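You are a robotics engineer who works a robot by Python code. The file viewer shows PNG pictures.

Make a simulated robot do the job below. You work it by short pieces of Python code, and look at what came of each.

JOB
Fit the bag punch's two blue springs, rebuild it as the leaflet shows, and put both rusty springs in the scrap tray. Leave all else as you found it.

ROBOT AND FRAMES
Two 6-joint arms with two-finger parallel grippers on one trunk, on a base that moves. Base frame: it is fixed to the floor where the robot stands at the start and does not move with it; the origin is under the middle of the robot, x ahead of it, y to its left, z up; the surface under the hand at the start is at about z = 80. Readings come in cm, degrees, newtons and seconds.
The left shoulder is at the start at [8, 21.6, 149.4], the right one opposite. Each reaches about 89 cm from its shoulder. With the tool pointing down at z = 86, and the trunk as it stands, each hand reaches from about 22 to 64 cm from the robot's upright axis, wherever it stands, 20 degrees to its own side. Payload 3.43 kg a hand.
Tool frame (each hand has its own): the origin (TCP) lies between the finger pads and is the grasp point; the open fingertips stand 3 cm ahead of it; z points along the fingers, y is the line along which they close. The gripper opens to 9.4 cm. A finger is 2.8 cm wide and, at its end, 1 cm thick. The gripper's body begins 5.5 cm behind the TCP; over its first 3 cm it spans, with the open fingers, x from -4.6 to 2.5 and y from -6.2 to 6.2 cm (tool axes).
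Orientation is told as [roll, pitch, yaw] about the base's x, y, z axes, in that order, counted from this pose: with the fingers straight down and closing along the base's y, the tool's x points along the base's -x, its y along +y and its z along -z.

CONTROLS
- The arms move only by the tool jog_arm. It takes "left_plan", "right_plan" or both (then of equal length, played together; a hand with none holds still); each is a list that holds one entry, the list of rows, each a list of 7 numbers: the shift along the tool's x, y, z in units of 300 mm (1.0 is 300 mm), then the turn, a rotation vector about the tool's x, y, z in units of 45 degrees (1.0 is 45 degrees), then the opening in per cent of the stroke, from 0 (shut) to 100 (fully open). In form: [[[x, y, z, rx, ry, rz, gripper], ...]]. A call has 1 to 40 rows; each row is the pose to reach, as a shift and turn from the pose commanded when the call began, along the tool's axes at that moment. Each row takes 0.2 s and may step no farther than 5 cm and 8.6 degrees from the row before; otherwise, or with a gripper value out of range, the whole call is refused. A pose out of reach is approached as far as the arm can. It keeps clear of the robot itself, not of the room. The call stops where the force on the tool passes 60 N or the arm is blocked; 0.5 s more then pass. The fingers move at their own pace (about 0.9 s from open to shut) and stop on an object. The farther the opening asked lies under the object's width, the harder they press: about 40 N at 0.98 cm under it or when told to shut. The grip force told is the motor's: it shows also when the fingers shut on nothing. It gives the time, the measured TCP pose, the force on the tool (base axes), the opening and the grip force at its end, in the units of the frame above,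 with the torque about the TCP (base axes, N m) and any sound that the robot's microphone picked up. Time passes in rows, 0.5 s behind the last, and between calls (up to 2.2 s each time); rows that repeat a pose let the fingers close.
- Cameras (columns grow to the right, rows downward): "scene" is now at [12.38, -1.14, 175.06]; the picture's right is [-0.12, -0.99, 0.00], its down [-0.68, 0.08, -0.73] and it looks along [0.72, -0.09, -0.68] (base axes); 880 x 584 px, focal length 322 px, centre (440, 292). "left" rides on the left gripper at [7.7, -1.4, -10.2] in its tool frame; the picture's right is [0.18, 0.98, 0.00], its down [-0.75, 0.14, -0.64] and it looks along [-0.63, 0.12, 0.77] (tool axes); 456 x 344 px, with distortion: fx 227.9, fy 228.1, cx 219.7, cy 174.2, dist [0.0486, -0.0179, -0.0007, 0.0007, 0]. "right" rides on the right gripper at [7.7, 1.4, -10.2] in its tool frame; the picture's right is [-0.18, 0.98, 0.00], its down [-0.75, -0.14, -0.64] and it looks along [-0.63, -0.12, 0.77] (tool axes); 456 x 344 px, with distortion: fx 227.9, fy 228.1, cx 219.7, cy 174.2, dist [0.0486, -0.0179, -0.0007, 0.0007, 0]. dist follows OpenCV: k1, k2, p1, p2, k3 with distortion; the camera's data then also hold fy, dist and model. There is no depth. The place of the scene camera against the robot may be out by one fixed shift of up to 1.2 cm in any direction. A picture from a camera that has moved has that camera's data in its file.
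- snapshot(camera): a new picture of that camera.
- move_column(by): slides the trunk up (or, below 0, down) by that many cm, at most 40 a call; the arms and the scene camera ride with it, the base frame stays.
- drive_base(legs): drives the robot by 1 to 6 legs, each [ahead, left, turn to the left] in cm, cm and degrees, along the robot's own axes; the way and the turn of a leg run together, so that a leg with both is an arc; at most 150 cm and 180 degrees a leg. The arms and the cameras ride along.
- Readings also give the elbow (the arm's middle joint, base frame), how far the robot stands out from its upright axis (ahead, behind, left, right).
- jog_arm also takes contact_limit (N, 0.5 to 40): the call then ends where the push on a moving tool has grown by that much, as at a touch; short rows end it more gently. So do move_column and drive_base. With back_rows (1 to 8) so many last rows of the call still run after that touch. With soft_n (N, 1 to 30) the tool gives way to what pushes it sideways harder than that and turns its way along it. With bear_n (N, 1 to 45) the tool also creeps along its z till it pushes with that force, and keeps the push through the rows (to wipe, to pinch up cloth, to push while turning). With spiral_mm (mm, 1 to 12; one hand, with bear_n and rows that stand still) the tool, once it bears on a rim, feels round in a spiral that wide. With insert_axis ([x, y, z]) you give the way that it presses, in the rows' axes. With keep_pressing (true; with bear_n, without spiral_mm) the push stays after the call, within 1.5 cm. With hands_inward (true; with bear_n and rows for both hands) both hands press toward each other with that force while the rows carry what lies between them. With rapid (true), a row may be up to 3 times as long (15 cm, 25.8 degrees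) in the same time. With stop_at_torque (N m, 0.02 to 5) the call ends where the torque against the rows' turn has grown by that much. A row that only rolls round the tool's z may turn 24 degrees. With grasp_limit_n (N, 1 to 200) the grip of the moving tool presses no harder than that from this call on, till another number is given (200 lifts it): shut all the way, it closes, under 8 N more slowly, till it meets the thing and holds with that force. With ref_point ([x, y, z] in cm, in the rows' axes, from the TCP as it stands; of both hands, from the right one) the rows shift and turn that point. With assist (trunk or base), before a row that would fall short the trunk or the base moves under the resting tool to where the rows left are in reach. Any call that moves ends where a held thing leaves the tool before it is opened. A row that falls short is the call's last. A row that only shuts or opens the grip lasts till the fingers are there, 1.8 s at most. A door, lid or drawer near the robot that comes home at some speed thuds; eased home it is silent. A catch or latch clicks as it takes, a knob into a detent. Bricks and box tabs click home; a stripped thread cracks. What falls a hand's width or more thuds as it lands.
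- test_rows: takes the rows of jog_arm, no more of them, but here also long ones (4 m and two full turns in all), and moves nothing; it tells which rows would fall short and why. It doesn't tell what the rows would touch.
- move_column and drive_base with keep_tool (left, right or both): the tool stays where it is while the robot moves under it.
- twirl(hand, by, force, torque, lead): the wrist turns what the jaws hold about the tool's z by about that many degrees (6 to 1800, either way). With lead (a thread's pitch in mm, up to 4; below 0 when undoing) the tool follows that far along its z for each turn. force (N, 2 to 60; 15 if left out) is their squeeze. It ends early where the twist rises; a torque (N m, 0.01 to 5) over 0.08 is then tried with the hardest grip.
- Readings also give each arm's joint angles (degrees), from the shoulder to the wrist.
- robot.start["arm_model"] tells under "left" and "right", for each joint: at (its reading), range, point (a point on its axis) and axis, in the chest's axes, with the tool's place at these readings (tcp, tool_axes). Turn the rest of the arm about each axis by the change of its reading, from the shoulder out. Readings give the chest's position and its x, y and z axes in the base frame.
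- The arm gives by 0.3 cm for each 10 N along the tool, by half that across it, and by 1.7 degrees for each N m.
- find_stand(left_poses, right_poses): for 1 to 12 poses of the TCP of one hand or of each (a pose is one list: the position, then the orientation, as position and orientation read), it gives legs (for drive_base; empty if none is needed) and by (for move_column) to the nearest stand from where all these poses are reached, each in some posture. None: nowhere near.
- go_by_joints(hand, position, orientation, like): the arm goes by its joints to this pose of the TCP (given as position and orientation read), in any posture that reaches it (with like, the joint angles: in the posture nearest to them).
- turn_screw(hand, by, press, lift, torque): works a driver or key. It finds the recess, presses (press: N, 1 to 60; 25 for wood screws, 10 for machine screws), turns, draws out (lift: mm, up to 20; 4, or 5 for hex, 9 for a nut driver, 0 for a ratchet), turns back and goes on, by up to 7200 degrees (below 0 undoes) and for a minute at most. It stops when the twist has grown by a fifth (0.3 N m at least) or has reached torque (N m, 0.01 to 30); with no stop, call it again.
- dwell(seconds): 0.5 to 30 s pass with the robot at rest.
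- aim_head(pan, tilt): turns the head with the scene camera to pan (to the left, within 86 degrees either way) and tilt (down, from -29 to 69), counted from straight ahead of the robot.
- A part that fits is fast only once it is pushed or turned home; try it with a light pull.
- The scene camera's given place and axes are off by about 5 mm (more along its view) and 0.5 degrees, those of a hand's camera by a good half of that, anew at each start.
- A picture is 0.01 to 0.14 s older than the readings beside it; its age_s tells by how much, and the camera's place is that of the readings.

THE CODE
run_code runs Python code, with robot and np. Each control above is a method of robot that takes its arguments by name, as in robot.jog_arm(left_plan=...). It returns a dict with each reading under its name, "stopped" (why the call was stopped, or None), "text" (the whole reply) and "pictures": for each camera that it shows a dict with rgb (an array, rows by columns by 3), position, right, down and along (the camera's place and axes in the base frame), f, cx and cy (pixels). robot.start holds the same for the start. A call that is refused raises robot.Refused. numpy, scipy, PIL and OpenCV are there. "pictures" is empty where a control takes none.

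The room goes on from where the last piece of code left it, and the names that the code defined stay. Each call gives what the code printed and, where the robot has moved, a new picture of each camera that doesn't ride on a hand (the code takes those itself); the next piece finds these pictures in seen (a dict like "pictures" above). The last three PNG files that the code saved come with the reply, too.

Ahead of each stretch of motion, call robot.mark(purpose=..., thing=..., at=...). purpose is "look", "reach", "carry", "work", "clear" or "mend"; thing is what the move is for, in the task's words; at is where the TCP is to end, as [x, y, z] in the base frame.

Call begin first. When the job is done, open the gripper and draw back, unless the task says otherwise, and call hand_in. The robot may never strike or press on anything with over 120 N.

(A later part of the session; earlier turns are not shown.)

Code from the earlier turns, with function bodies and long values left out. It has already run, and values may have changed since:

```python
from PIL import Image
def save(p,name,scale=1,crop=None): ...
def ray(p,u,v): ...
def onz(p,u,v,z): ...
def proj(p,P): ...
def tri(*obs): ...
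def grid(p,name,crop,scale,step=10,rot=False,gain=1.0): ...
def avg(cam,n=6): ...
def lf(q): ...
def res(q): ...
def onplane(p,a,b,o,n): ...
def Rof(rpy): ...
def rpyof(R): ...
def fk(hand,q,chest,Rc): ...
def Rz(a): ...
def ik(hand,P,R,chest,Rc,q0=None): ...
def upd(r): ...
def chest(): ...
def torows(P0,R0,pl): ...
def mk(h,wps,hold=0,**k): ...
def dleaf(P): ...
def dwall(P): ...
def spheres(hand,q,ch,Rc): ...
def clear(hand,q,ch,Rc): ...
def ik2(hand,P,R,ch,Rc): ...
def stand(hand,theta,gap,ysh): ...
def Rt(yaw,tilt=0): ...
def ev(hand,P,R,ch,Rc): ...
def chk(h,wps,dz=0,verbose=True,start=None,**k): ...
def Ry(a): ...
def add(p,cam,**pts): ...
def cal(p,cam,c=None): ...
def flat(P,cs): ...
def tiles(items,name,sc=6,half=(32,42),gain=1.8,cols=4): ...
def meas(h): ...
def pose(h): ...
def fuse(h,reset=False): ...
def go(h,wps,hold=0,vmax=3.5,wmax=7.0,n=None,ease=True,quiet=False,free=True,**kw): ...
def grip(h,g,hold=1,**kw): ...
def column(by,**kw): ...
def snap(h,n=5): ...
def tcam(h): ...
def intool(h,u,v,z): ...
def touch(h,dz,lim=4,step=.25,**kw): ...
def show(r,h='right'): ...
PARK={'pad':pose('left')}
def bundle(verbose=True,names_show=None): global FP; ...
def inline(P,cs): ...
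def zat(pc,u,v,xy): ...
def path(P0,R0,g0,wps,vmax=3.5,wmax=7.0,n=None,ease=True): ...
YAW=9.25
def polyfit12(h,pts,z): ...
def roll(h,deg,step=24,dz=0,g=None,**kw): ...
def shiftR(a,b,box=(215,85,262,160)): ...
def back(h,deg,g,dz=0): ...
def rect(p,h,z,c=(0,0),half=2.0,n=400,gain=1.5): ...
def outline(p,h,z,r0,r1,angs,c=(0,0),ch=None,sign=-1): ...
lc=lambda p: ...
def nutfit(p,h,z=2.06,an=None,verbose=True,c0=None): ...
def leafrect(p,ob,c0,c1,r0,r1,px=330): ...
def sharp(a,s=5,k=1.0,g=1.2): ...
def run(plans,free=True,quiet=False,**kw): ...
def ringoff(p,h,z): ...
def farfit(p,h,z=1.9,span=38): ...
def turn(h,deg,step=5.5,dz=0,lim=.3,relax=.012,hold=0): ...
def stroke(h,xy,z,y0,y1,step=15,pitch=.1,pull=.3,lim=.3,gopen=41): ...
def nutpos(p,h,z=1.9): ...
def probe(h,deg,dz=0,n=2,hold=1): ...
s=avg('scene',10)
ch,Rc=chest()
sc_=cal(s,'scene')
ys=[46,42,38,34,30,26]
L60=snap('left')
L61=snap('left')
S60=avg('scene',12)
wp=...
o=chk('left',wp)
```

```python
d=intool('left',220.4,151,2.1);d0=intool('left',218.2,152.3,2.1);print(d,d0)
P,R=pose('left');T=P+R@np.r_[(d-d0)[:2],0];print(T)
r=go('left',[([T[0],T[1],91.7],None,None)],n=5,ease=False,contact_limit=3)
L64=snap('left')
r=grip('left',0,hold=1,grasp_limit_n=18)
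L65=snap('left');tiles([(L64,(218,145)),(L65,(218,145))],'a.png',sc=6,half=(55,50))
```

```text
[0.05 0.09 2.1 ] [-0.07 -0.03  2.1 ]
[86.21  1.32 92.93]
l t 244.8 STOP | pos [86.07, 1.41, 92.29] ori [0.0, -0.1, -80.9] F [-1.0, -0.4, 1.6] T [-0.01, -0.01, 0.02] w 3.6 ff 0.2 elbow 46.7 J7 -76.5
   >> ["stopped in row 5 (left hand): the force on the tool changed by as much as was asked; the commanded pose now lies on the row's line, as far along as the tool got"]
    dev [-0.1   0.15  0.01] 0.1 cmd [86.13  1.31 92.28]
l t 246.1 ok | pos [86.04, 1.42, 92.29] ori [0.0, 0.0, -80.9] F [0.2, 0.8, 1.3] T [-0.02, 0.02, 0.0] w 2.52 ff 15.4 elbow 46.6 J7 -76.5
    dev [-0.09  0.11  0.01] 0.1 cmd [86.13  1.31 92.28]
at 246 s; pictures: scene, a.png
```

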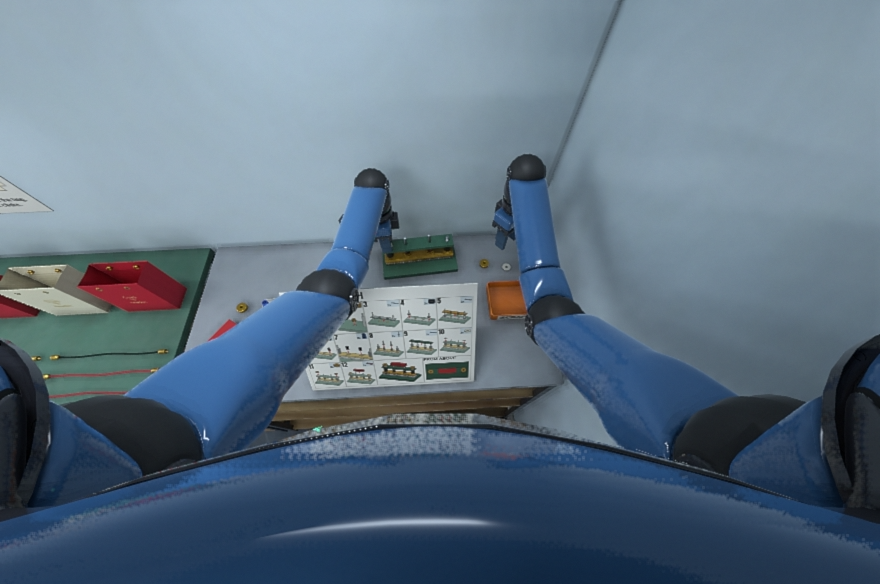

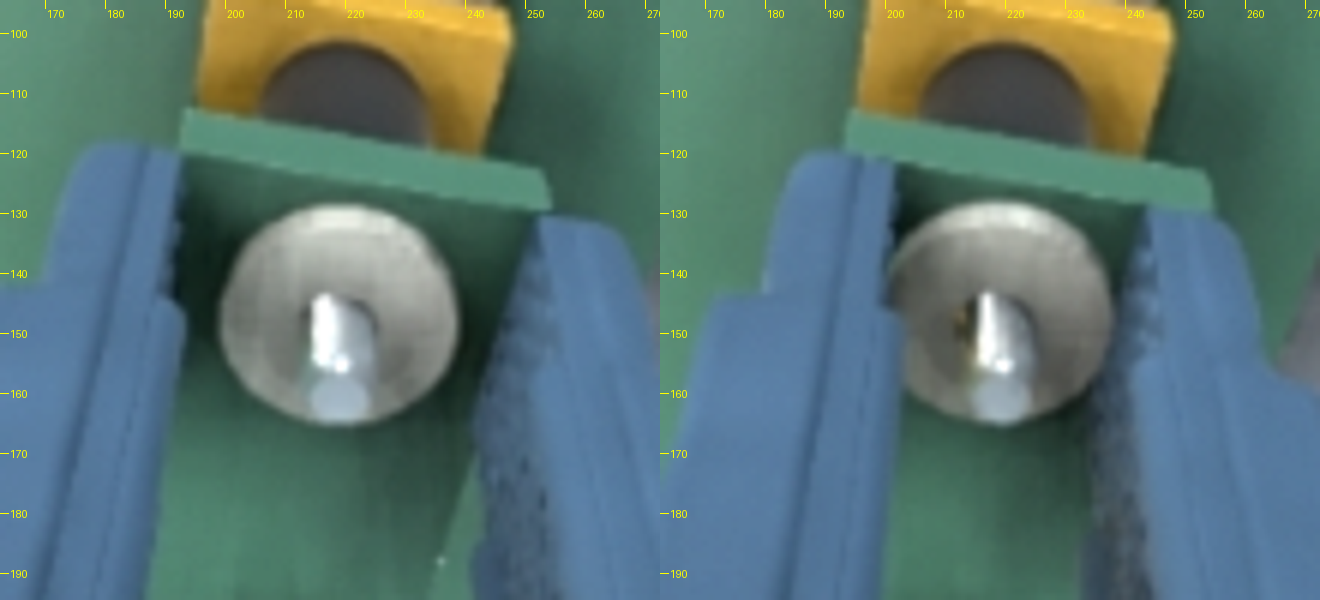

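```python
WLG=(pose('left')[0].copy(),pose('left')[1].copy())
P,R=pose('left')
wp=[(P+[0,0,2.8],None,None,1.0),([84,14,100],None,None),([72,35,98],None,None),([57,39,92],None,None),([53,38,88],None,None),([53,38,83.9],Rt(YAW-90),None,2.0)]
o=chk('left',wp);print(o[:,1].round(1))
if o[:,1].min()>2.3 and o[:,0].max()<.05:
    robot.mark(purpose='carry',thing='left washer: park it on the table',at=[53,38,83.2])
    r=go('left',wp)
    L66=snap('left')
    if not r['stopped']: r=touch('left',-1.3,lim=3,step=.22)
    L67=snap('left');Image.fromarray(L67['rgb']).resize((1368,1032),Image.BICUBIC).save('a.png')
```

```text
left rows 24 maxerr 0.00 leaf 3.4@0 wall 3.8 elbow 47..90 J6min -106 J7 -133..-76 end leaf 12.0
[ 3.4  3.6  3.8  4.2  4.3  4.4  4.4  4.2  3.9  3.7  3.5  3.6  4.3  5.4
  6.6  7.9  9.4 10.8 12.  12.8 13.  12.5 12.2 12. ]
l t 251.5 ok | pos [52.97, 38.09, 83.78] ori [0.1, 0.0, -80.9] F [0.0, -0.9, -0.4] T [0.0, 0.02, -0.03] w 2.52 ff 15.4 elbow 82.0 J7 -133.6
    dev [-0.03  0.09 -0.12] 0.2 cmd [52.99 38.05 83.84]
l t 253.1 STOP | pos [53.04, 38.02, 83.01] ori [0.1, 0.0, -80.9] F [-0.4, 0.6, -0.3] T [-0.03, 0.0, 0.01] w 2.52 ff 15.6 elbow 80.5 J7 -133.6
   >> ["stopped in row 5 (left hand): the force on the tool changed by as much as was asked; the commanded pose now lies on the row's line, as far along as the tool got"]
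    dev [ 0.05 -0.02  0.  ] 0.1 cmd [53.   38.04 83.01]
at 253 s; pictures: scene, a.png
```

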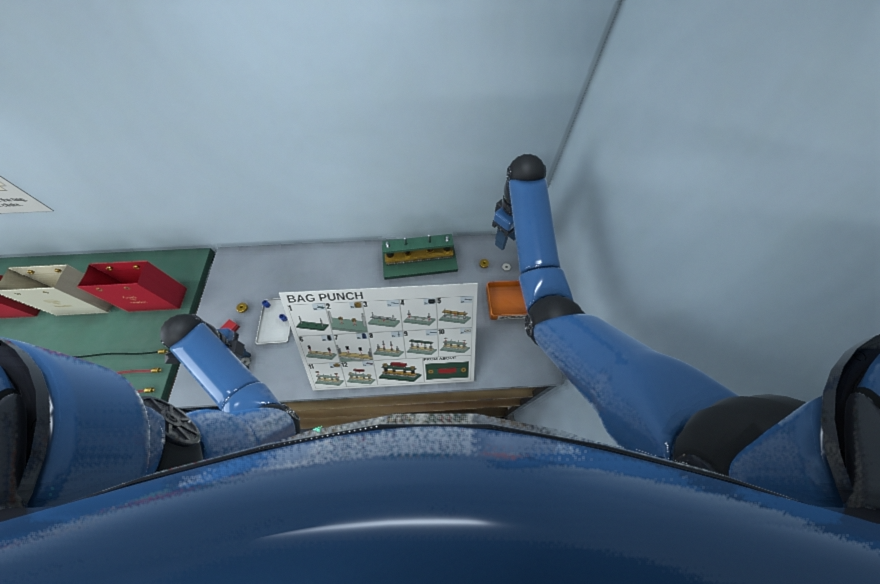

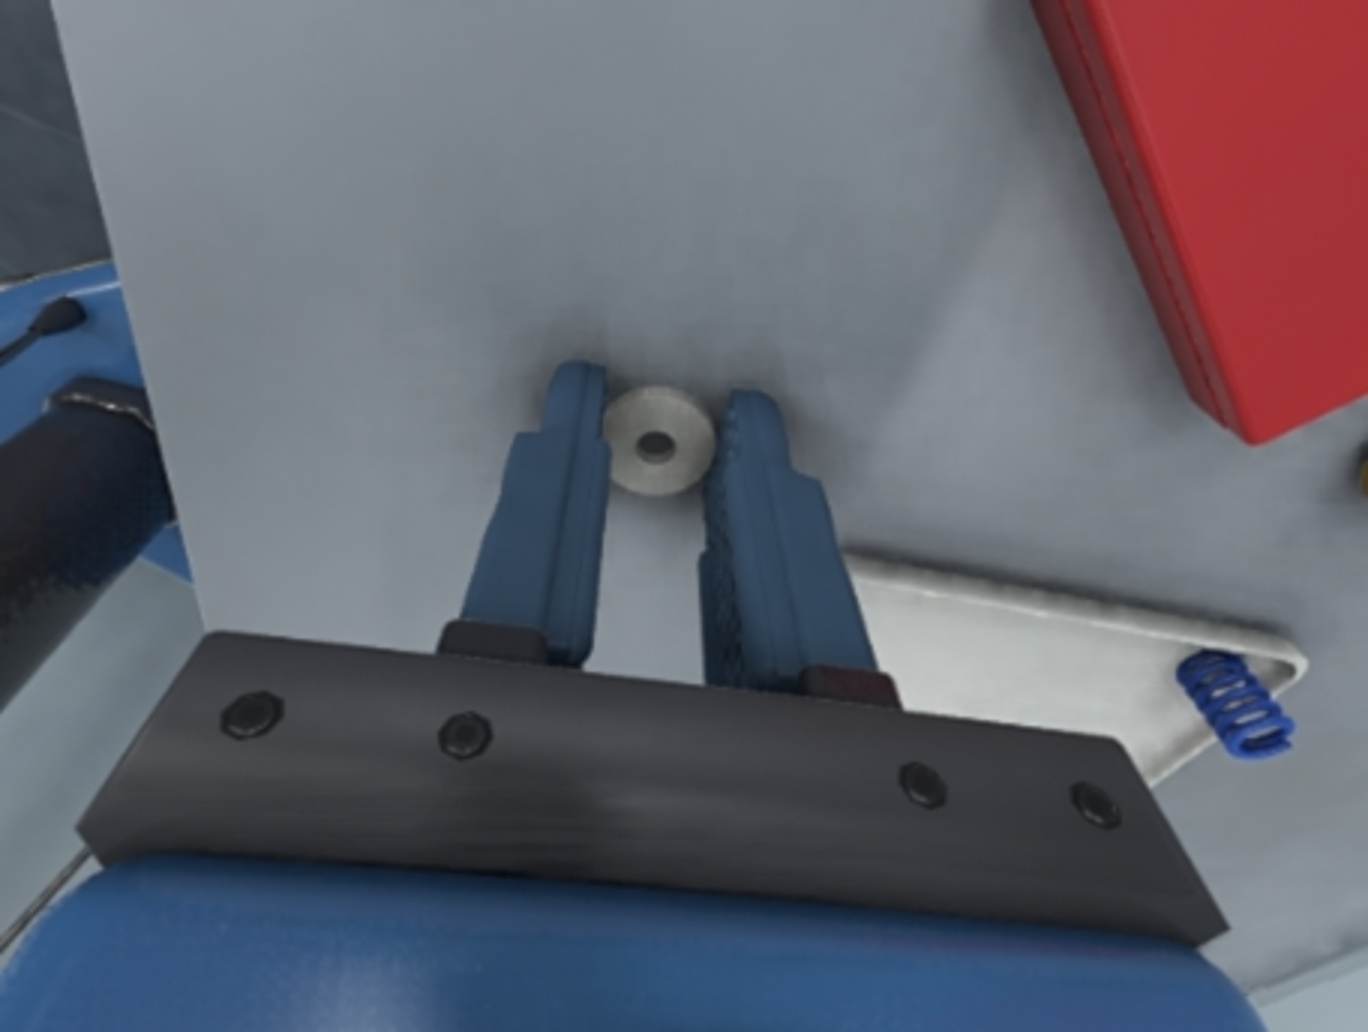

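```python
PARK['washL']=(pose('left')[0].copy(),pose('left')[1].copy())
ch,Rc=chest();C=lambda z:np.r_[ch[:2],z]
print('tray, left hand')
for tz in (143,141,138.5,136,133,130):
    best=[]
    for x in (72,74,76,77):
      for y in (-31.5,-33,-35,-38):
        for z in np.arange(84,96,1.):
            q,e=ik2('left',np.array([x,y,z]),Rt(-40),C(tz),Rc)
            if e<.05 and q[3]>14:
                c=clear('left',q,C(tz),Rc)[0]
                if c>2: best.append((z,-round(c,1),x,y,int(q[3])));break
    print(tz,sorted(best)[:4])
```

```text
tray, left hand
143 [(np.float64(90.0), np.float64(-4.0), 72, -35, 25), (np.float64(90.0), np.float64(-3.4), 74, -33, 22), (np.float64(90.0), np.float64(-2.0), 72, -33, 37), (np.float64(91.0), np.float64(-4.3), 76, -31.5, 21)]
141 [(np.float64(88.0), np.float64(-2.4), 72, -35, 25), (np.float64(89.0), np.float64(-2.3), 76, -31.5, 21), (np.float64(90.0), np.float64(-4.4), 74, -35, 16), (np.float64(91.0), np.float64(-3.9), 76, -33, 22)]
138.5 [(np.float64(89.0), np.float64(-4.5), 72, -38, 19), (np.float64(90.0), np.float64(-2.9), 77, -33, 21), (np.float64(90.0), np.float64(-2.0), 74, -35, 33), (np.float64(91.0), np.float64(-4.2), 76, -35, 20)]
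136 [(np.float64(87.0), np.float64(-2.7), 72, -38, 24), (np.float64(90.0), np.float64(-3.9), 74, -38, 22), (np.float64(90.0), np.float64(-3.6), 77, -35, 15), (np.float64(92.0), np.float64(-2.1), 76, -35, 36)]
133 [(np.float64(89.0), np.float64(-2.0), 72, -38, 42), (np.float64(91.0), np.float64(-3.4), 76, -38, 22), (np.float64(91.0), np.float64(-2.1), 74, -38, 37), (np.float64(93.0), np.float64(-5.0), 77, -38, 19)]
130 [(np.float64(90.0), np.float64(-2.2), 77, -38, 19), (np.float64(93.0), np.float64(-2.1), 72, -38, 54), (np.float64(95.0), np.float64(-2.3), 76, -38, 41), (np.float64(95.0), np.float64(-2.2), 74, -38, 49)]
at 253 s; pictures: none, as the robot has not moved
```

```python
MID=np.array([87.52,-7.40])
for tz in (143.2,142,141,140,139,138):
    print(tz,'plate',[ev('left',[*MID,z],Rt(YAW-90),C(tz),Rc) for z in (91.4,96,99)],'sprA',[ev('left',[86.99,-3.99,z],Rt(YAW-90),C(tz),Rc) for z in (88,89,92)],'sprB',[ev('left',[88.1,-10.88,z],Rt(YAW-90),C(tz),Rc) for z in (88,89,92)])
for tz in (142,141,140,139,138):
    print(tz,'R punch A',[ev('right',[86.99,-3.99,z],Rt(30,t),C(tz),Rc) for z in (92,93.5) for t in (0,5,10)],'B',[ev('right',[88.1,-10.88,z],Rt(22,t),C(tz),Rc) for z in (92,93.5) for t in (0,5,10)])
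for tz in (141,139):
  print('transit',tz)
  for (x,y) in [(87,-4),(86,4),(85,10),(84,14),(82,20),(79,26),(76,31),(72,35),(66,37)]:
    print((x,y),[ev('left',[x,y,z],Rt(YAW-90),C(tz),Rc) for z in (92,94,96,98,100,102,104)])
```

```text
143.2 plate [' 7.6/ 21', ' 6.7/ 41', ' 7.3/ 48'] sprA ['    x   ', ' 6.7/ 18', ' 4.9/ 36'] sprB ['    x   ', '    x   ', '    x   ']
142 plate [' 5.7/ 29', ' 5.7/ 44', ' 6.4/ 50'] sprA [' 5.2/ 20', ' 4.3/ 28', ' 3.8/ 40'] sprB ['    x   ', '    x   ', '    x   ']
141 plate [' 4.6/ 33', ' 4.9/ 46', ' 5.7/ 52'] sprA [' 3.4/ 28', ' 3.1/ 33', ' 3.0/ 43'] sprB ['    x   ', '    x   ', ' 7.6/ 20']
140 plate [' 3.6/ 37', ' 4.2/ 48', ' 5.0/ 54'] sprA [' 2.2/ 33', ' 2.0/ 37', ' 2.2/ 46'] sprB ['    x   ', '    x   ', ' 6.0/ 27']
139 plate [' 2.7/ 40', ' 3.5/ 50', ' 4.3/ 55'] sprA [' 1.1/ 37', ' 1.1/ 40', ' 1.4/ 48'] sprB ['    x   ', '    x   ', ' 4.8/ 31']
138 plate [' 1.8/ 43', ' 2.7/ 52', ' 3.6/ 56'] sprA [' 0.1/ 40', ' 0.1/ 43', ' 0.6/ 50'] sprB ['    x   ', ' 5.0/ 20', ' 3.8/ 35']
142 R punch A ['    x   ', '    x   ', '    x   ', '    x   ', '    x   ', '    x   '] B ['    x   ', '    x   ', ' 4.7/ 31', '    x   ', ' 8.7/ 17', ' 4.6/ 37']
141 R punch A ['    x   ', '    x   ', '    x   ', '    x   ', '    x   ', ' 8.4/ 14'] B ['    x   ', '    x   ', ' 3.6/ 35', '    x   ', ' 6.8/ 26', ' 3.7/ 40']
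140 R punch A ['    x   ', '    x   ', '    x   ', '    x   ', '    x   ', ' 6.2/ 25'] B ['    x   ', ' 6.1/ 22', ' 2.6/ 38', '    x   ', ' 5.5/ 30', ' 2.8/ 43']
139 R punch A ['    x   ', '    x   ', ' 5.6/ 21', '    x   ', '    x   ', ' 5.0/ 29'] B ['    x   ', ' 4.7/ 28', ' 1.7/ 41', '    x   ', ' 4.5/ 34', ' 2.0/ 45']
138 R punch A ['    x   ', '    x   ', ' 4.1/ 27', '    x   ', '    x   ', ' 3.9/ 33'] B ['    x   ', ' 3.6/ 32', ' 0.9/ 44', ' 9.0/ 12', ' 3.7/ 37', ' 1.3/ 47']
transit 141
(87, -4) [' 3.0/ 43', ' 3.3/ 48', ' 3.8/ 52', ' 4.4/ 55', ' 5.0/ 58', ' 5.7/ 61', ' 6.4/ 63']
(86, 4) [' 1.2/ 52', ' 1.7/ 56', ' 2.4/ 59', ' 3.0/ 62', ' 3.7/ 65', ' 4.5/ 68', ' 5.2/ 70']
(85, 10) [' 0.5/ 56', ' 1.1/ 59', ' 1.7/ 63', ' 2.4/ 66', ' 3.2/ 68', ' 3.9/ 70', ' 4.7/ 72']
(84, 14) ['-0.0/ 58', ' 0.6/ 61', ' 1.4/ 65', ' 2.1/ 67', ' 2.9/ 70', ' 3.7/ 72', ' 4.4/ 74']
(82, 20) ['-0.5/ 60', ' 0.1/ 64', ' 0.9/ 67', ' 1.7/ 70', ' 2.5/ 72', ' 3.4/ 75', ' 4.2/ 76']
(79, 26) ['-0.8/ 64', '-0.0/ 67', ' 0.8/ 70', ' 1.5/ 73', ' 2.2/ 75', ' 3.1/ 77', '    x   ']
(76, 31) [' 1.0/ 66', ' 1.5/ 69', ' 2.1/ 72', ' 2.6/ 75', ' 3.2/ 77', ' 3.9/ 79', '    x   ']
(72, 35) [' 4.2/ 70', ' 4.4/ 73', ' 4.7/ 76', ' 5.2/ 79', ' 5.5/ 81', '    x   ', '    x   ']
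(66, 37) [' 7.2/ 80', ' 7.5/ 83', ' 7.8/ 86', ' 8.1/ 88', '    x   ', '    x   ', '    x   ']
transit 139
(87, -4) [' 1.4/ 48', ' 1.8/ 52', ' 2.4/ 55', ' 3.0/ 58', ' 3.7/ 61', ' 4.4/ 63', ' 5.1/ 65']
(86, 4) ['-0.2/ 56', ' 0.4/ 59', ' 1.0/ 62', ' 1.7/ 65', ' 2.5/ 68', ' 3.2/ 70', ' 3.9/ 71']
(85, 10) ['-0.9/ 59', '-0.2/ 63', ' 0.4/ 66', ' 1.2/ 68', ' 1.9/ 70', ' 2.7/ 72', '    x   ']
(84, 14) ['-1.3/ 61', '-0.6/ 65', ' 0.1/ 67', ' 0.9/ 70', ' 1.7/ 72', ' 2.5/ 74', '    x   ']
(82, 20) ['-1.9/ 64', '-1.1/ 67', '-0.3/ 70', ' 0.5/ 72', ' 1.4/ 75', ' 2.2/ 76', '    x   ']
(79, 26) ['-2.0/ 67', '-1.1/ 70', '-0.4/ 73', ' 0.3/ 75', ' 1.1/ 77', '    x   ', '    x   ']
(76, 31) [' 0.5/ 69', ' 0.8/ 72', ' 1.4/ 75', ' 1.8/ 77', ' 2.3/ 79', '    x   ', '    x   ']
(72, 35) [' 3.8/ 73', ' 4.0/ 76', ' 4.3/ 79', ' 4.6/ 81', '    x   ', '    x   ', '    x   ']
(66, 37) [' 6.8/ 83', ' 7.1/ 86', ' 7.4/ 88', '    x   ', '    x   ', '    x   ', '    x   ']
at 253 s; pictures: none, as the robot has not moved
```

```python
robot.mark(purpose='clear',thing='left washer',at=[53,38,87])
r=grip('left',38,hold=0,grasp_limit_n=200)
L68=snap('left')
P,R=pose('left')
wp=[(P+[0,0,3.5],None,None,2.5),([58,39,92],None,58),([72,35,98],None,None),([84,14,100],None,None),([87.3,-4,99],None,None),([87.52,-7.4,96.5],Rt(YAW-90),None),([87.52,-7.4,93.2],Rt(YAW-90),None,2.0)]
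o=chk('left',wp);print(o[:,1].round(1))
if o[:,1].min()>2.3 and o[:,0].max()<.05:
    robot.mark(purpose='reach',thing='green top plate',at=[87.52,-7.4,91.5])
    r=go('left',wp)
    L69=snap('left');Image.fromarray(L69['rgb']).resize((1368,1032),Image.BICUBIC).save('a.png')
```

```text
l t 253.8 ok | pos [52.93, 37.99, 83.06] ori [0.1, 0.0, -80.9] F [0.7, -0.6, 1.1] T [-0.01, 0.05, -0.02] w 3.61 ff 0.0 elbow 80.6 J7 -133.5
    dev [-0.07 -0.05  0.05] 0.1 cmd [53.   38.04 83.01]
left rows 25 maxerr 0.00 leaf 3.4@11 wall 3.1 elbow 31..89 J6min -105 J7 -133..-68 end leaf 6.8
[12.2 12.7 12.6 11.9 10.9  9.5  8.1  6.8  5.6  4.4  3.6  3.4  3.6  3.8
  4.1  4.3  4.6  5.   5.4  5.9  6.5  6.9  6.7  6.7  6.8]
l t 259.2 ok | pos [87.56, -7.31, 93.19] ori [0.0, 0.0, -80.9] F [0.1, -0.2, -0.4] T [0.0, 0.0, -0.02] w 5.49 ff 0.2 elbow 32.1 J7 -68.3
    dev [ 0.04  0.09 -0.01] 0.1 cmd [87.54 -7.35 93.19]
at 259 s; pictures: scene, a.png
```

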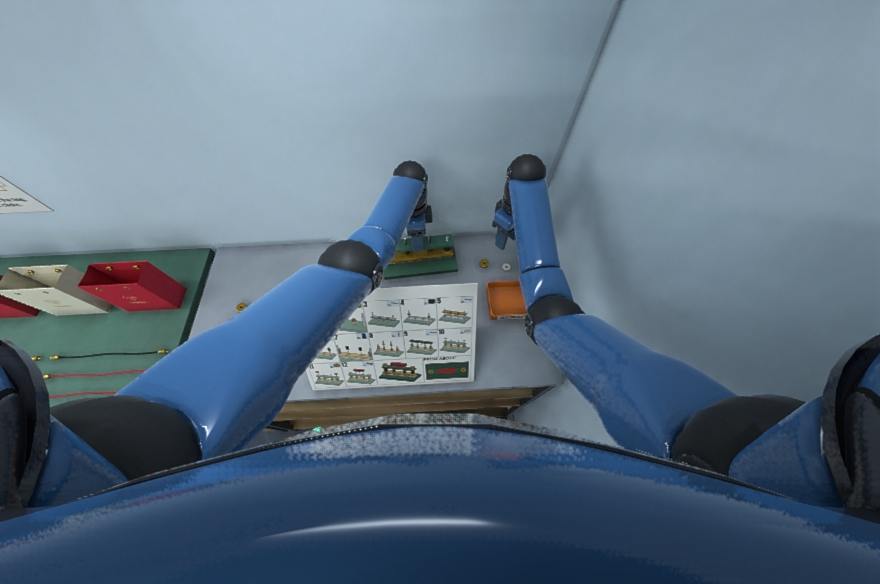

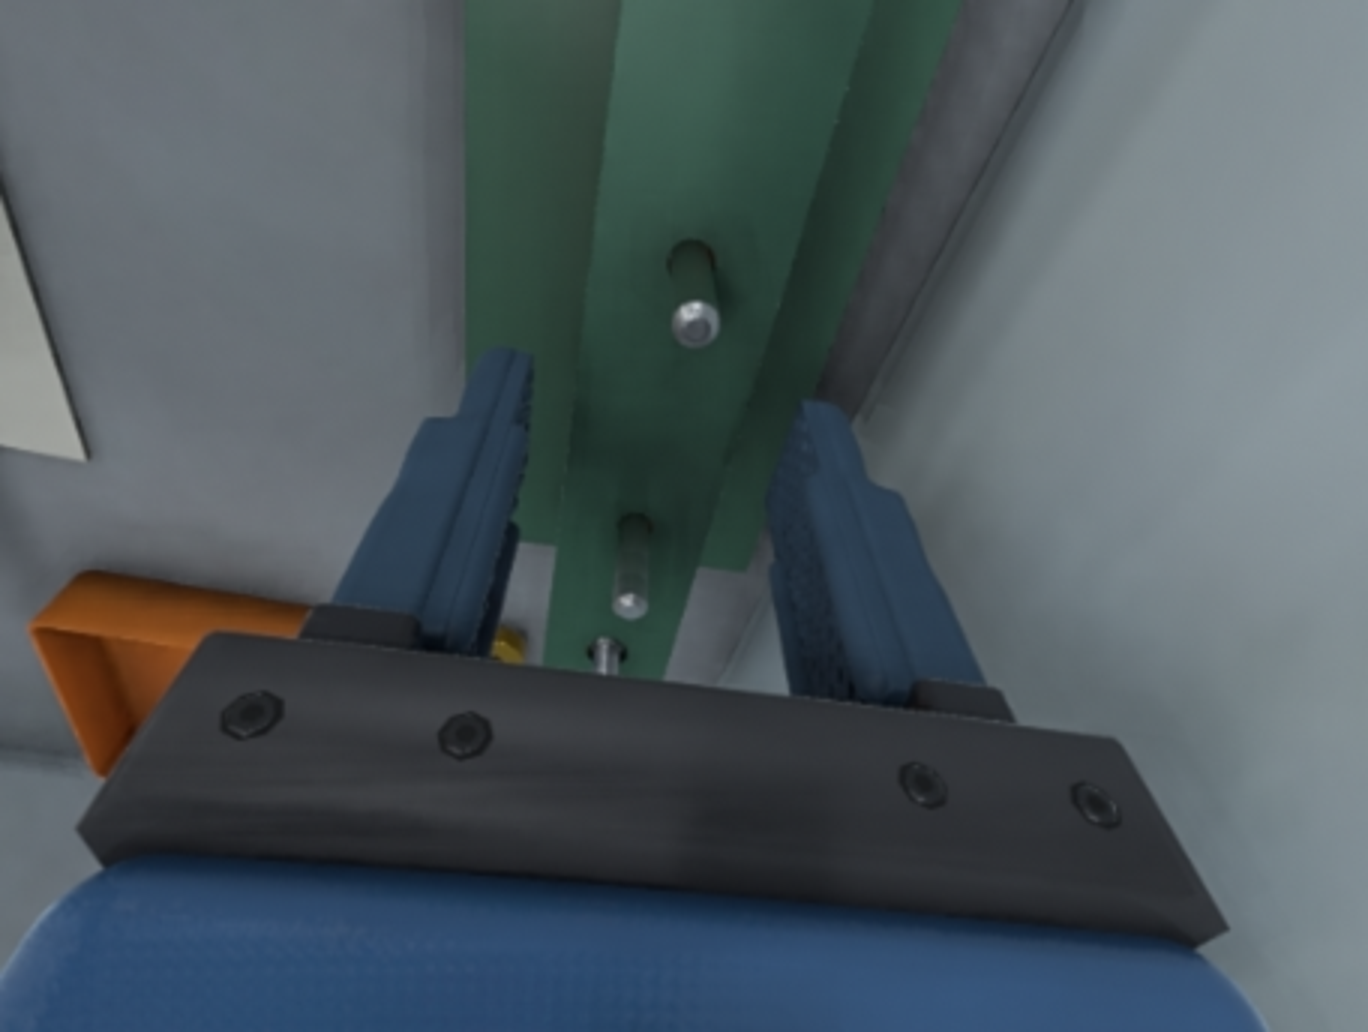

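```python
grid(L69,'a.png',(180,70,270,235),6,10,gain=1.6)
for nm,uv,z in [('Atop',(231.4,107.7),1.15),('Btop',(209.7,200.4),1.15),('Ahole',(230.3,86.3),4.05),('Bhole',(211.3,175.3),4.05),('Rhole',(202,216.5),4.05)]:
    print(nm,intool('left',*uv,z))
for uv in [(206.5,2),(194,110),(182,218),(290,2),(255,116),(222,222)]: print('edge',intool('left',*uv,4.05))
```

```text
Atop [3.35 0.02 1.15]
Btop [-3.5   0.    1.15]
Ahole [3.39 0.05 4.05]
Bhole [-3.68  0.06  4.05]
Rhole [-8.84  0.02  4.05]
edge [ 7.01 -1.92  4.05]
edge [ 1.52 -1.91  4.05]
edge [-9.4  -1.8   4.05]
edge [7.73 2.   4.05]
edge [1.84 2.04 4.05]
edge [-9.3   2.02  4.05]
at 259 s; pictures: a.png
```

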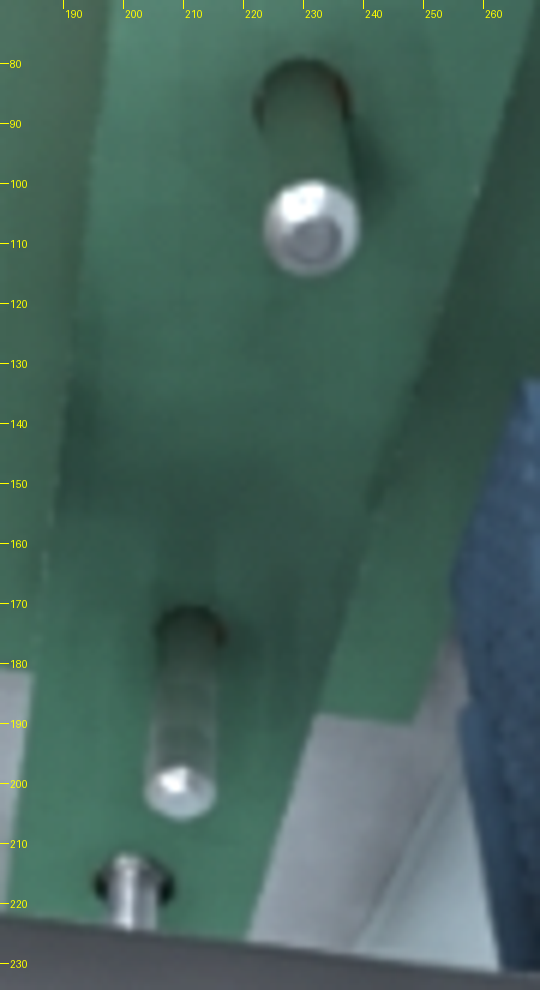

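```python
P,R=pose('left');T=P+R@np.array([-.06,.07,0]);T[2]=91.5
r=go('left',[(T,None,None)],n=3)
r=grip('left',0,hold=1)
L70=snap('left');PLG=(pose('left')[0].copy(),pose('left')[1].copy())
if abs(r['left_grip_width']-3.8)<.35:
    robot.mark(purpose='carry',thing='green top plate: lift it off',at=[T[0],T[1],96.2])
    r=go('left',[(T+[0,0,4.7],None,None)],n=9,ease=False,contact_limit=12)
    L71=snap('left');Image.fromarray(np.hstack([L70['rgb'],L71['rgb']])).resize((1824,688),Image.BICUBIC).save('a.png')
```

```text
l t 260.2 ok | pos [87.71, -7.4, 91.43] ori [0.0, 0.0, -80.9] F [-0.5, 0.1, 0.5] T [-0.02, 0.02, 0.0] w 5.49 ff 0.1 elbow 21.5 J7 -68.3
    dev [ 0.09  0.   -0.07] 0.1 cmd [87.65 -7.4  91.48]
l t 261.1 ok | pos [87.73, -7.4, 91.4] ori [-0.1, 0.0, -80.9] F [-1.6, 0.1, 1.3] T [-0.03, 0.0, 0.02] w 3.97 ff 40.0 elbow 19.0 J7 -68.4
    dev [ 0.08  0.   -0.08] 0.1 cmd [87.65 -7.4  91.48]
l t 263.4 ok | pos [87.52, -7.42, 96.19] ori [-0.1, 0.0, -80.9] F [-0.1, 0.4, -2.1] T [-0.01, 0.01, -0.01] w 3.97 ff 39.9 elbow 42.2 J7 -68.2
    dev [-0.1  -0.02 -0.01] 0.1 cmd [87.59 -7.41 96.2 ]
at 263 s; pictures: scene, a.png
```

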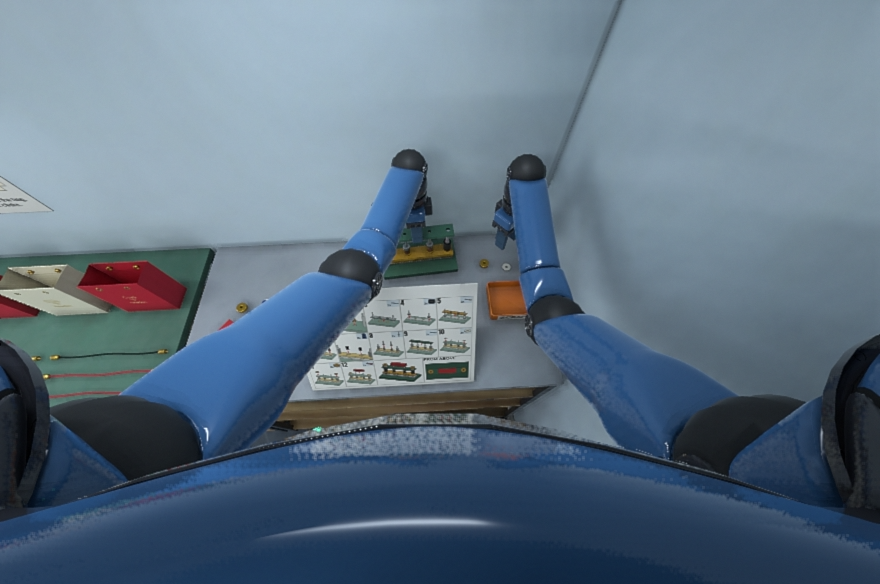

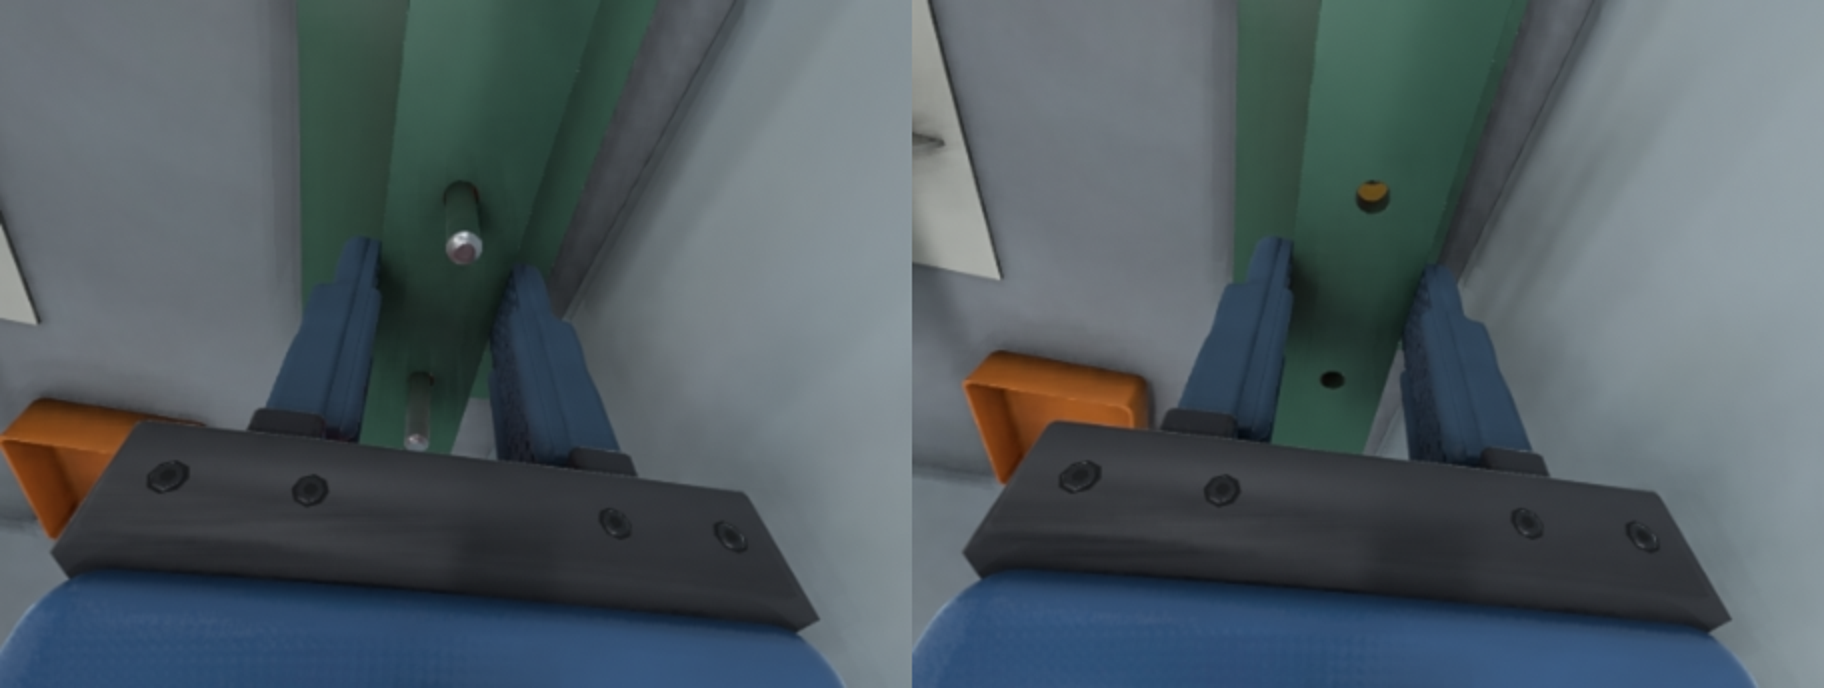

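```python
P,R=pose('left')
wp=[([87.3,-5,99],None,None,2.5),([84,14,100],None,None),([73,36,98],None,None),([55,41,92],None,None),([46.5,40,88],None,None),([46.5,40,83.9],Rt(YAW-90),None,2.0)]
o=chk('left',wp,vmax=3.2);print(o[:,1].round(1))
if o[:,1].min()>2.3 and o[:,0].max()<.05:
    robot.mark(purpose='carry',thing='green top plate: park it on the table',at=[46.5,40,83.2])
    r=go('left',wp,vmax=3.2)
    if not r['stopped']: r=touch('left',-1.4,lim=4,step=.25)
    L72=snap('left');Image.fromarray(L72['rgb']).resize((912,688),Image.BICUBIC).save('a.png')
    S72=avg('scene',14);grid(S72,'b.png',(370,220,470,290),12,10,gain=1.4)
```

```text
left rows 29 maxerr 0.00 leaf 3.7@12 wall 3.1 elbow 45..94 J6min -104 J7 -142..-68 end leaf 15.8
[ 6.8  6.7  6.   5.5  5.1  4.8  4.6  4.3  4.1  4.   3.8  3.7  3.7  4.
  4.8  5.8  6.9  8.   9.3 10.6 11.8 13.  14.1 15.1 16.2 16.6 16.2 15.9
 15.8]
l t 269.6 ok | pos [46.26, 39.83, 83.81] ori [-0.1, 0.0, -80.9] F [0.1, 0.2, -2.0] T [0.02, 0.0, 0.0] w 3.97 ff 40.3 elbow 86.6 J7 -143.0
    dev [-0.24 -0.17 -0.09] 0.2 cmd [46.38 39.91 83.86]
l t 271.0 STOP | pos [46.41, 39.84, 83.34] ori [-0.1, 0.0, -80.9] F [0.9, 0.1, -2.0] T [0.01, 0.01, 0.0] w 3.97 ff 40.4 elbow 85.3 J7 -143.0
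   >> ["stopped in row 5 (left hand): the force on the tool changed by as much as was asked; the commanded pose now lies on the row's line, as far along as the tool got"]
    dev [ 0.03 -0.07 -0.  ] 0.1 cmd [46.39 39.89 83.34]
at 271 s; pictures: scene, a.png, b.png
```

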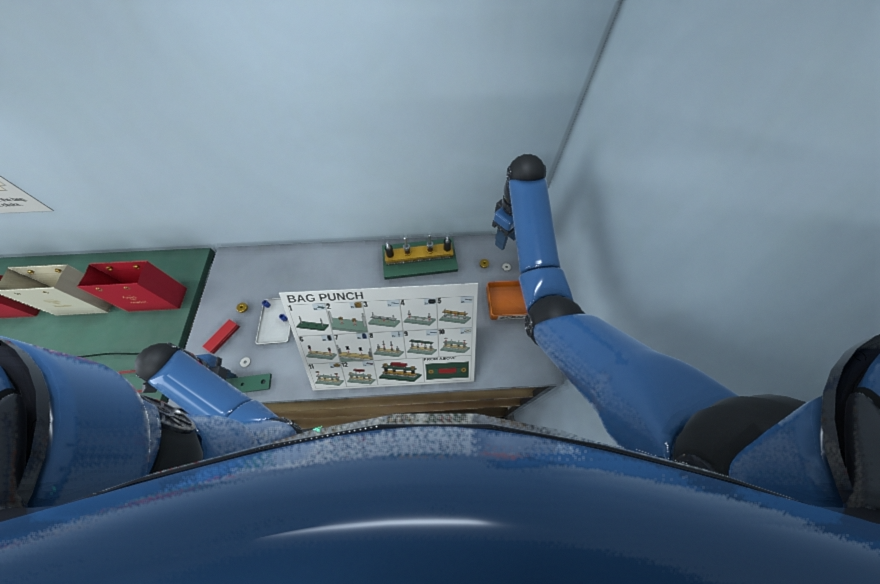

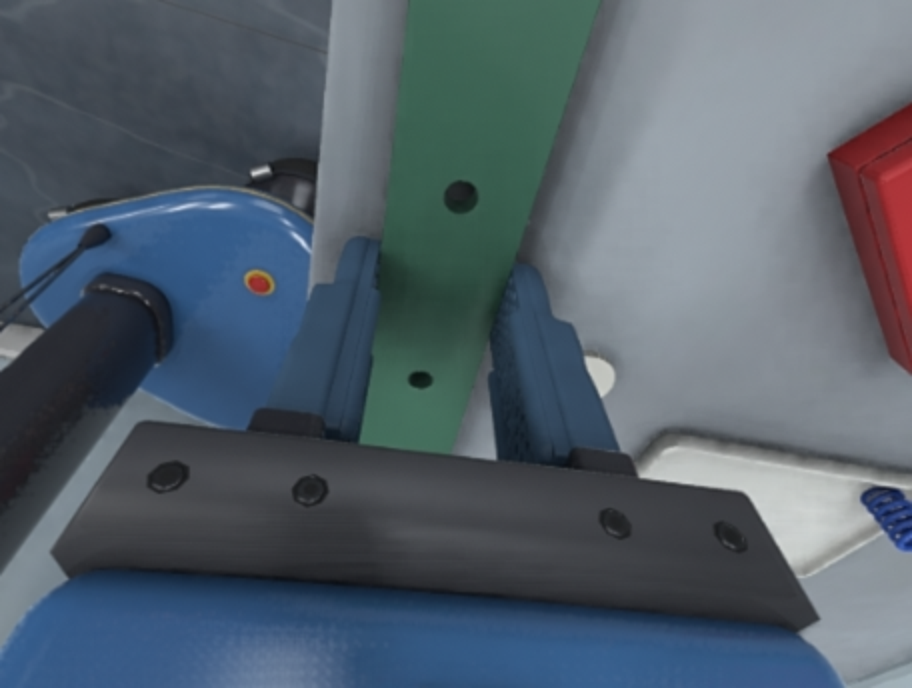

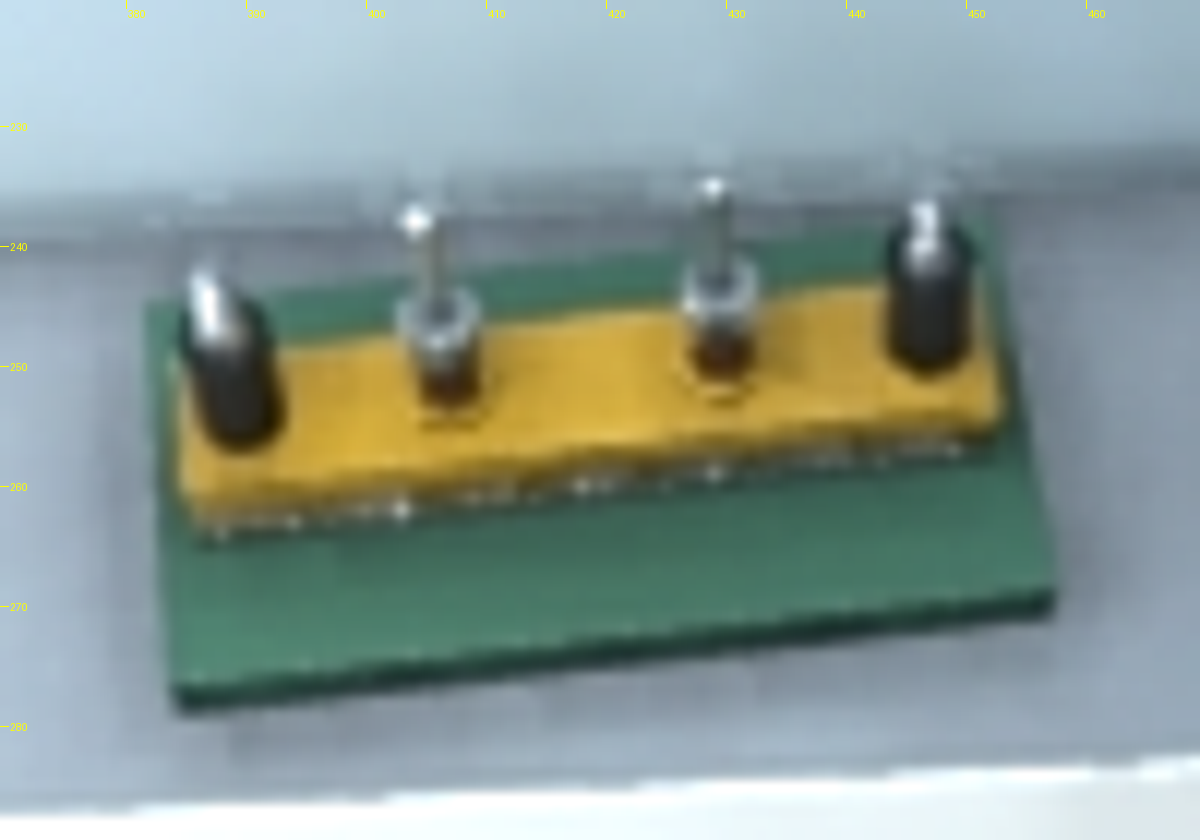

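```python
PARK['plate']=(pose('left')[0].copy(),pose('left')[1].copy())
ch,Rc=chest();C=lambda z:np.r_[ch[:2],z]
A=np.array([86.99,-3.99]);B=np.array([88.10,-10.88])
for tz in (141.5,140.5):
    print('trunk',tz)
    for t in (8,12,16,20):
        print(' R tilt',t,'A',[ev('right',[*A,z],Rt(30,t),C(tz),Rc) for z in (92.3,95,98)],'B',[ev('right',[*B,z],Rt(24,t),C(tz),Rc) for z in (92.3,95,98)])
    for t in (0,3,6,9):
        print(' L tilt',t,'A',[ev('left',[*A,z],Rt(-9,t),C(tz),Rc) for z in (88,89,92,96)],'B',[ev('left',[*B,z],Rt(-15,t),C(tz),Rc) for z in (88,89,92,96)])
    for yaw in (-81,-40,10):
      print(' dish yaw',yaw,[ev('left',[66.1,30.1,85],Rt(yaw,t),C(tz),Rc) for t in (0,3,6,9)],[ev('left',[69.6,36.5,85],Rt(yaw,t),C(tz),Rc) for t in (0,3,6,9)])
    for z in (87,88,89,90):
      print(' tray z',z,[ev('left',[x,y,z],Rt(-40),C(tz),Rc) for (x,y) in [(72,-33),(72,-34),(72,-35),(73,-33),(73,-34),(74,-32),(74,-33),(75,-32)]])
sc_=cal(S72,'scene');grid(S72,'a.png',(475,245,560,330),10,10)
```

```text
trunk 141.5
 R tilt 8 A ['    x   ', '    x   ', ' 8.6/ 31'] B [' 5.2/ 29', ' 5.1/ 39', ' 5.8/ 46']
 R tilt 12 A [' 8.0/ 12', ' 6.1/ 32', ' 6.4/ 41'] B [' 3.0/ 39', ' 3.5/ 46', ' 4.4/ 53']
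 R tilt 16 A [' 3.9/ 32', ' 4.2/ 41', ' 4.9/ 48'] B [' 1.6/ 46', ' 2.4/ 52', ' 3.3/ 58']
 R tilt 20 A [' 2.2/ 40', ' 2.8/ 48', ' 3.9/ 54'] B [' 0.5/ 52', ' 1.4/ 57', ' 2.6/ 62']
 L tilt 0 A [' 4.1/ 25', ' 3.6/ 31', ' 3.4/ 42', ' 4.1/ 51'] B ['    x   ', '    x   ', ' 9.3/ 12', ' 7.1/ 37']
 L tilt 3 A [' 1.8/ 35', ' 1.7/ 39', ' 2.0/ 48', ' 3.1/ 56'] B ['    x   ', '    x   ', ' 5.3/ 31', ' 5.5/ 43']
 L tilt 6 A [' 0.3/ 42', ' 0.4/ 45', ' 0.9/ 52', ' 2.2/ 60'] B [' 5.7/ 15', ' 4.1/ 26', ' 3.5/ 39', ' 4.3/ 49']
 L tilt 9 A ['-0.8/ 47', '-0.6/ 50', ' 0.1/ 56', ' 1.4/ 64'] B [' 2.3/ 30', ' 2.1/ 35', ' 2.2/ 45', ' 3.2/ 54']
 dish yaw -81 [' 2.4/ 78', ' 3.1/ 77', ' 3.7/ 75', ' 4.3/ 74'] [' 5.0/ 59', ' 5.6/ 57', ' 6.2/ 55', ' 6.9/ 53']
 dish yaw -40 [' 2.4/ 78', ' 3.1/ 78', ' 3.8/ 79', ' 4.5/ 79'] [' 5.0/ 59', ' 5.6/ 60', ' 6.2/ 60', ' 6.7/ 61']
 dish yaw 10 [' 2.4/ 78', ' 2.6/ 80', ' 2.9/ 82', ' 3.2/ 84'] [' 5.0/ 59', ' 5.1/ 62', ' 5.3/ 65', ' 5.5/ 67']
 tray z 87 [' 0.4/ 30', ' 1.6/ 22', '    x   ', ' 1.1/ 21', '    x   ', ' 1.0/ 18', '    x   ', '    x   ']
 tray z 88 [' 0.6/ 35', ' 1.6/ 29', ' 2.9/ 20', ' 1.1/ 28', ' 2.5/ 19', ' 0.8/ 27', ' 2.4/ 16', '    x   ']
 tray z 89 [' 0.9/ 39', ' 1.8/ 34', ' 2.8/ 28', ' 1.3/ 33', ' 2.3/ 27', ' 1.0/ 32', ' 2.0/ 26', ' 2.0/ 24']
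 tray z 90 [' 1.3/ 42', ' 2.1/ 38', ' 2.9/ 33', ' 1.6/ 37', ' 2.4/ 32', ' 1.4/ 36', ' 2.1/ 31', ' 2.0/ 30']
trunk 140.5
 R tilt 8 A ['    x   ', ' 8.1/ 22', ' 7.6/ 34'] B [' 4.1/ 33', ' 4.3/ 42', ' 5.1/ 48']
 R tilt 12 A [' 5.5/ 24', ' 5.1/ 36', ' 5.7/ 43'] B [' 2.2/ 42', ' 2.7/ 49', ' 3.7/ 54']
 R tilt 16 A [' 3.0/ 36', ' 3.4/ 44', ' 4.2/ 50'] B [' 0.9/ 49', ' 1.7/ 54', ' 2.6/ 59']
 R tilt 20 A [' 1.4/ 43', ' 2.2/ 50', ' 3.2/ 55'] B ['-0.2/ 54', ' 0.8/ 59', ' 1.9/ 64']
 L tilt 0 A [' 2.7/ 31', ' 2.5/ 35', ' 2.5/ 45', ' 3.4/ 53'] B ['    x   ', '    x   ', ' 6.6/ 24', ' 6.2/ 39']
 L tilt 3 A [' 0.8/ 39', ' 0.8/ 42', ' 1.3/ 50', ' 2.4/ 58'] B ['    x   ', ' 6.0/ 16', ' 4.3/ 35', ' 4.8/ 46']
 L tilt 6 A ['-0.6/ 45', '-0.5/ 47', ' 0.2/ 54', ' 1.6/ 62'] B [' 3.2/ 26', ' 2.8/ 31', ' 2.7/ 42', ' 3.6/ 51']
 L tilt 9 A ['-1.6/ 50', '-1.4/ 52', '-0.6/ 58', ' 0.8/ 65'] B [' 1.1/ 35', ' 1.0/ 39', ' 1.4/ 47', ' 2.5/ 55']
 dish yaw -81 [' 2.3/ 80', ' 2.9/ 79', ' 3.6/ 77', ' 4.2/ 76'] [' 4.8/ 61', ' 5.4/ 60', ' 6.0/ 58', ' 6.7/ 55']
 dish yaw -40 [' 2.3/ 80', ' 3.0/ 80', ' 3.7/ 81', ' 4.4/ 81'] [' 4.8/ 61', ' 5.4/ 62', ' 6.0/ 63', ' 6.5/ 63']
 dish yaw 10 [' 2.3/ 80', ' 2.5/ 82', ' 2.8/ 84', ' 3.1/ 86'] [' 4.8/ 61', ' 5.0/ 64', ' 5.1/ 67', ' 5.4/ 70']
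 tray z 87 ['-0.1/ 35', ' 0.9/ 29', ' 2.1/ 20', ' 0.3/ 28', ' 1.6/ 19', '-0.1/ 27', ' 1.5/ 16', '    x   ']
 tray z 88 [' 0.2/ 39', ' 1.1/ 34', ' 2.0/ 28', ' 0.5/ 33', ' 1.4/ 27', ' 0.1/ 32', ' 1.0/ 26', ' 1.0/ 24']
 tray z 89 [' 0.5/ 42', ' 1.3/ 38', ' 2.1/ 33', ' 0.8/ 37', ' 1.5/ 32', ' 0.4/ 36', ' 1.2/ 31', ' 1.0/ 30']
 tray z 90 [' 0.9/ 45', ' 1.7/ 41', ' 2.4/ 37', ' 1.1/ 41', ' 1.8/ 36', ' 0.8/ 40', ' 1.4/ 36', ' 1.3/ 35']
at 271 s; pictures: a.png
```

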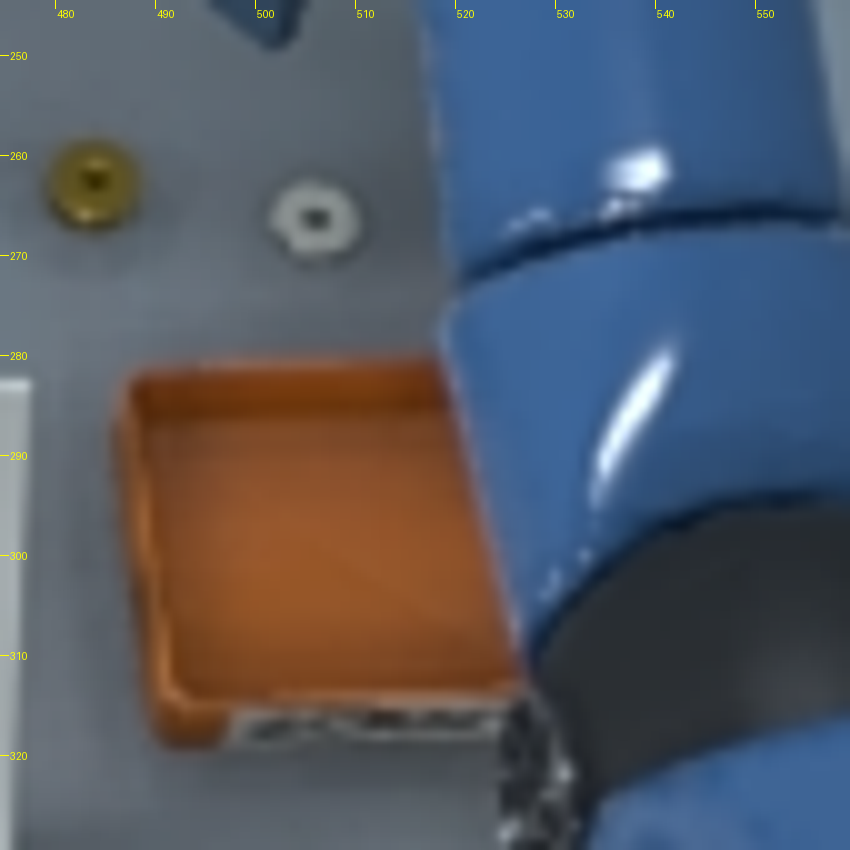

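```python
tiles([(L61,(94,130)),(L60,(99,126)),(L67,(412,235)),(L66,(405,225))],'a.png',sc=7,half=(28,32),gain=1.5,cols=4)
grid(S72,'b.png',(250,290,300,350),14,10,gain=1.2)
```

```text
at 271 s; pictures: a.png, b.png
```

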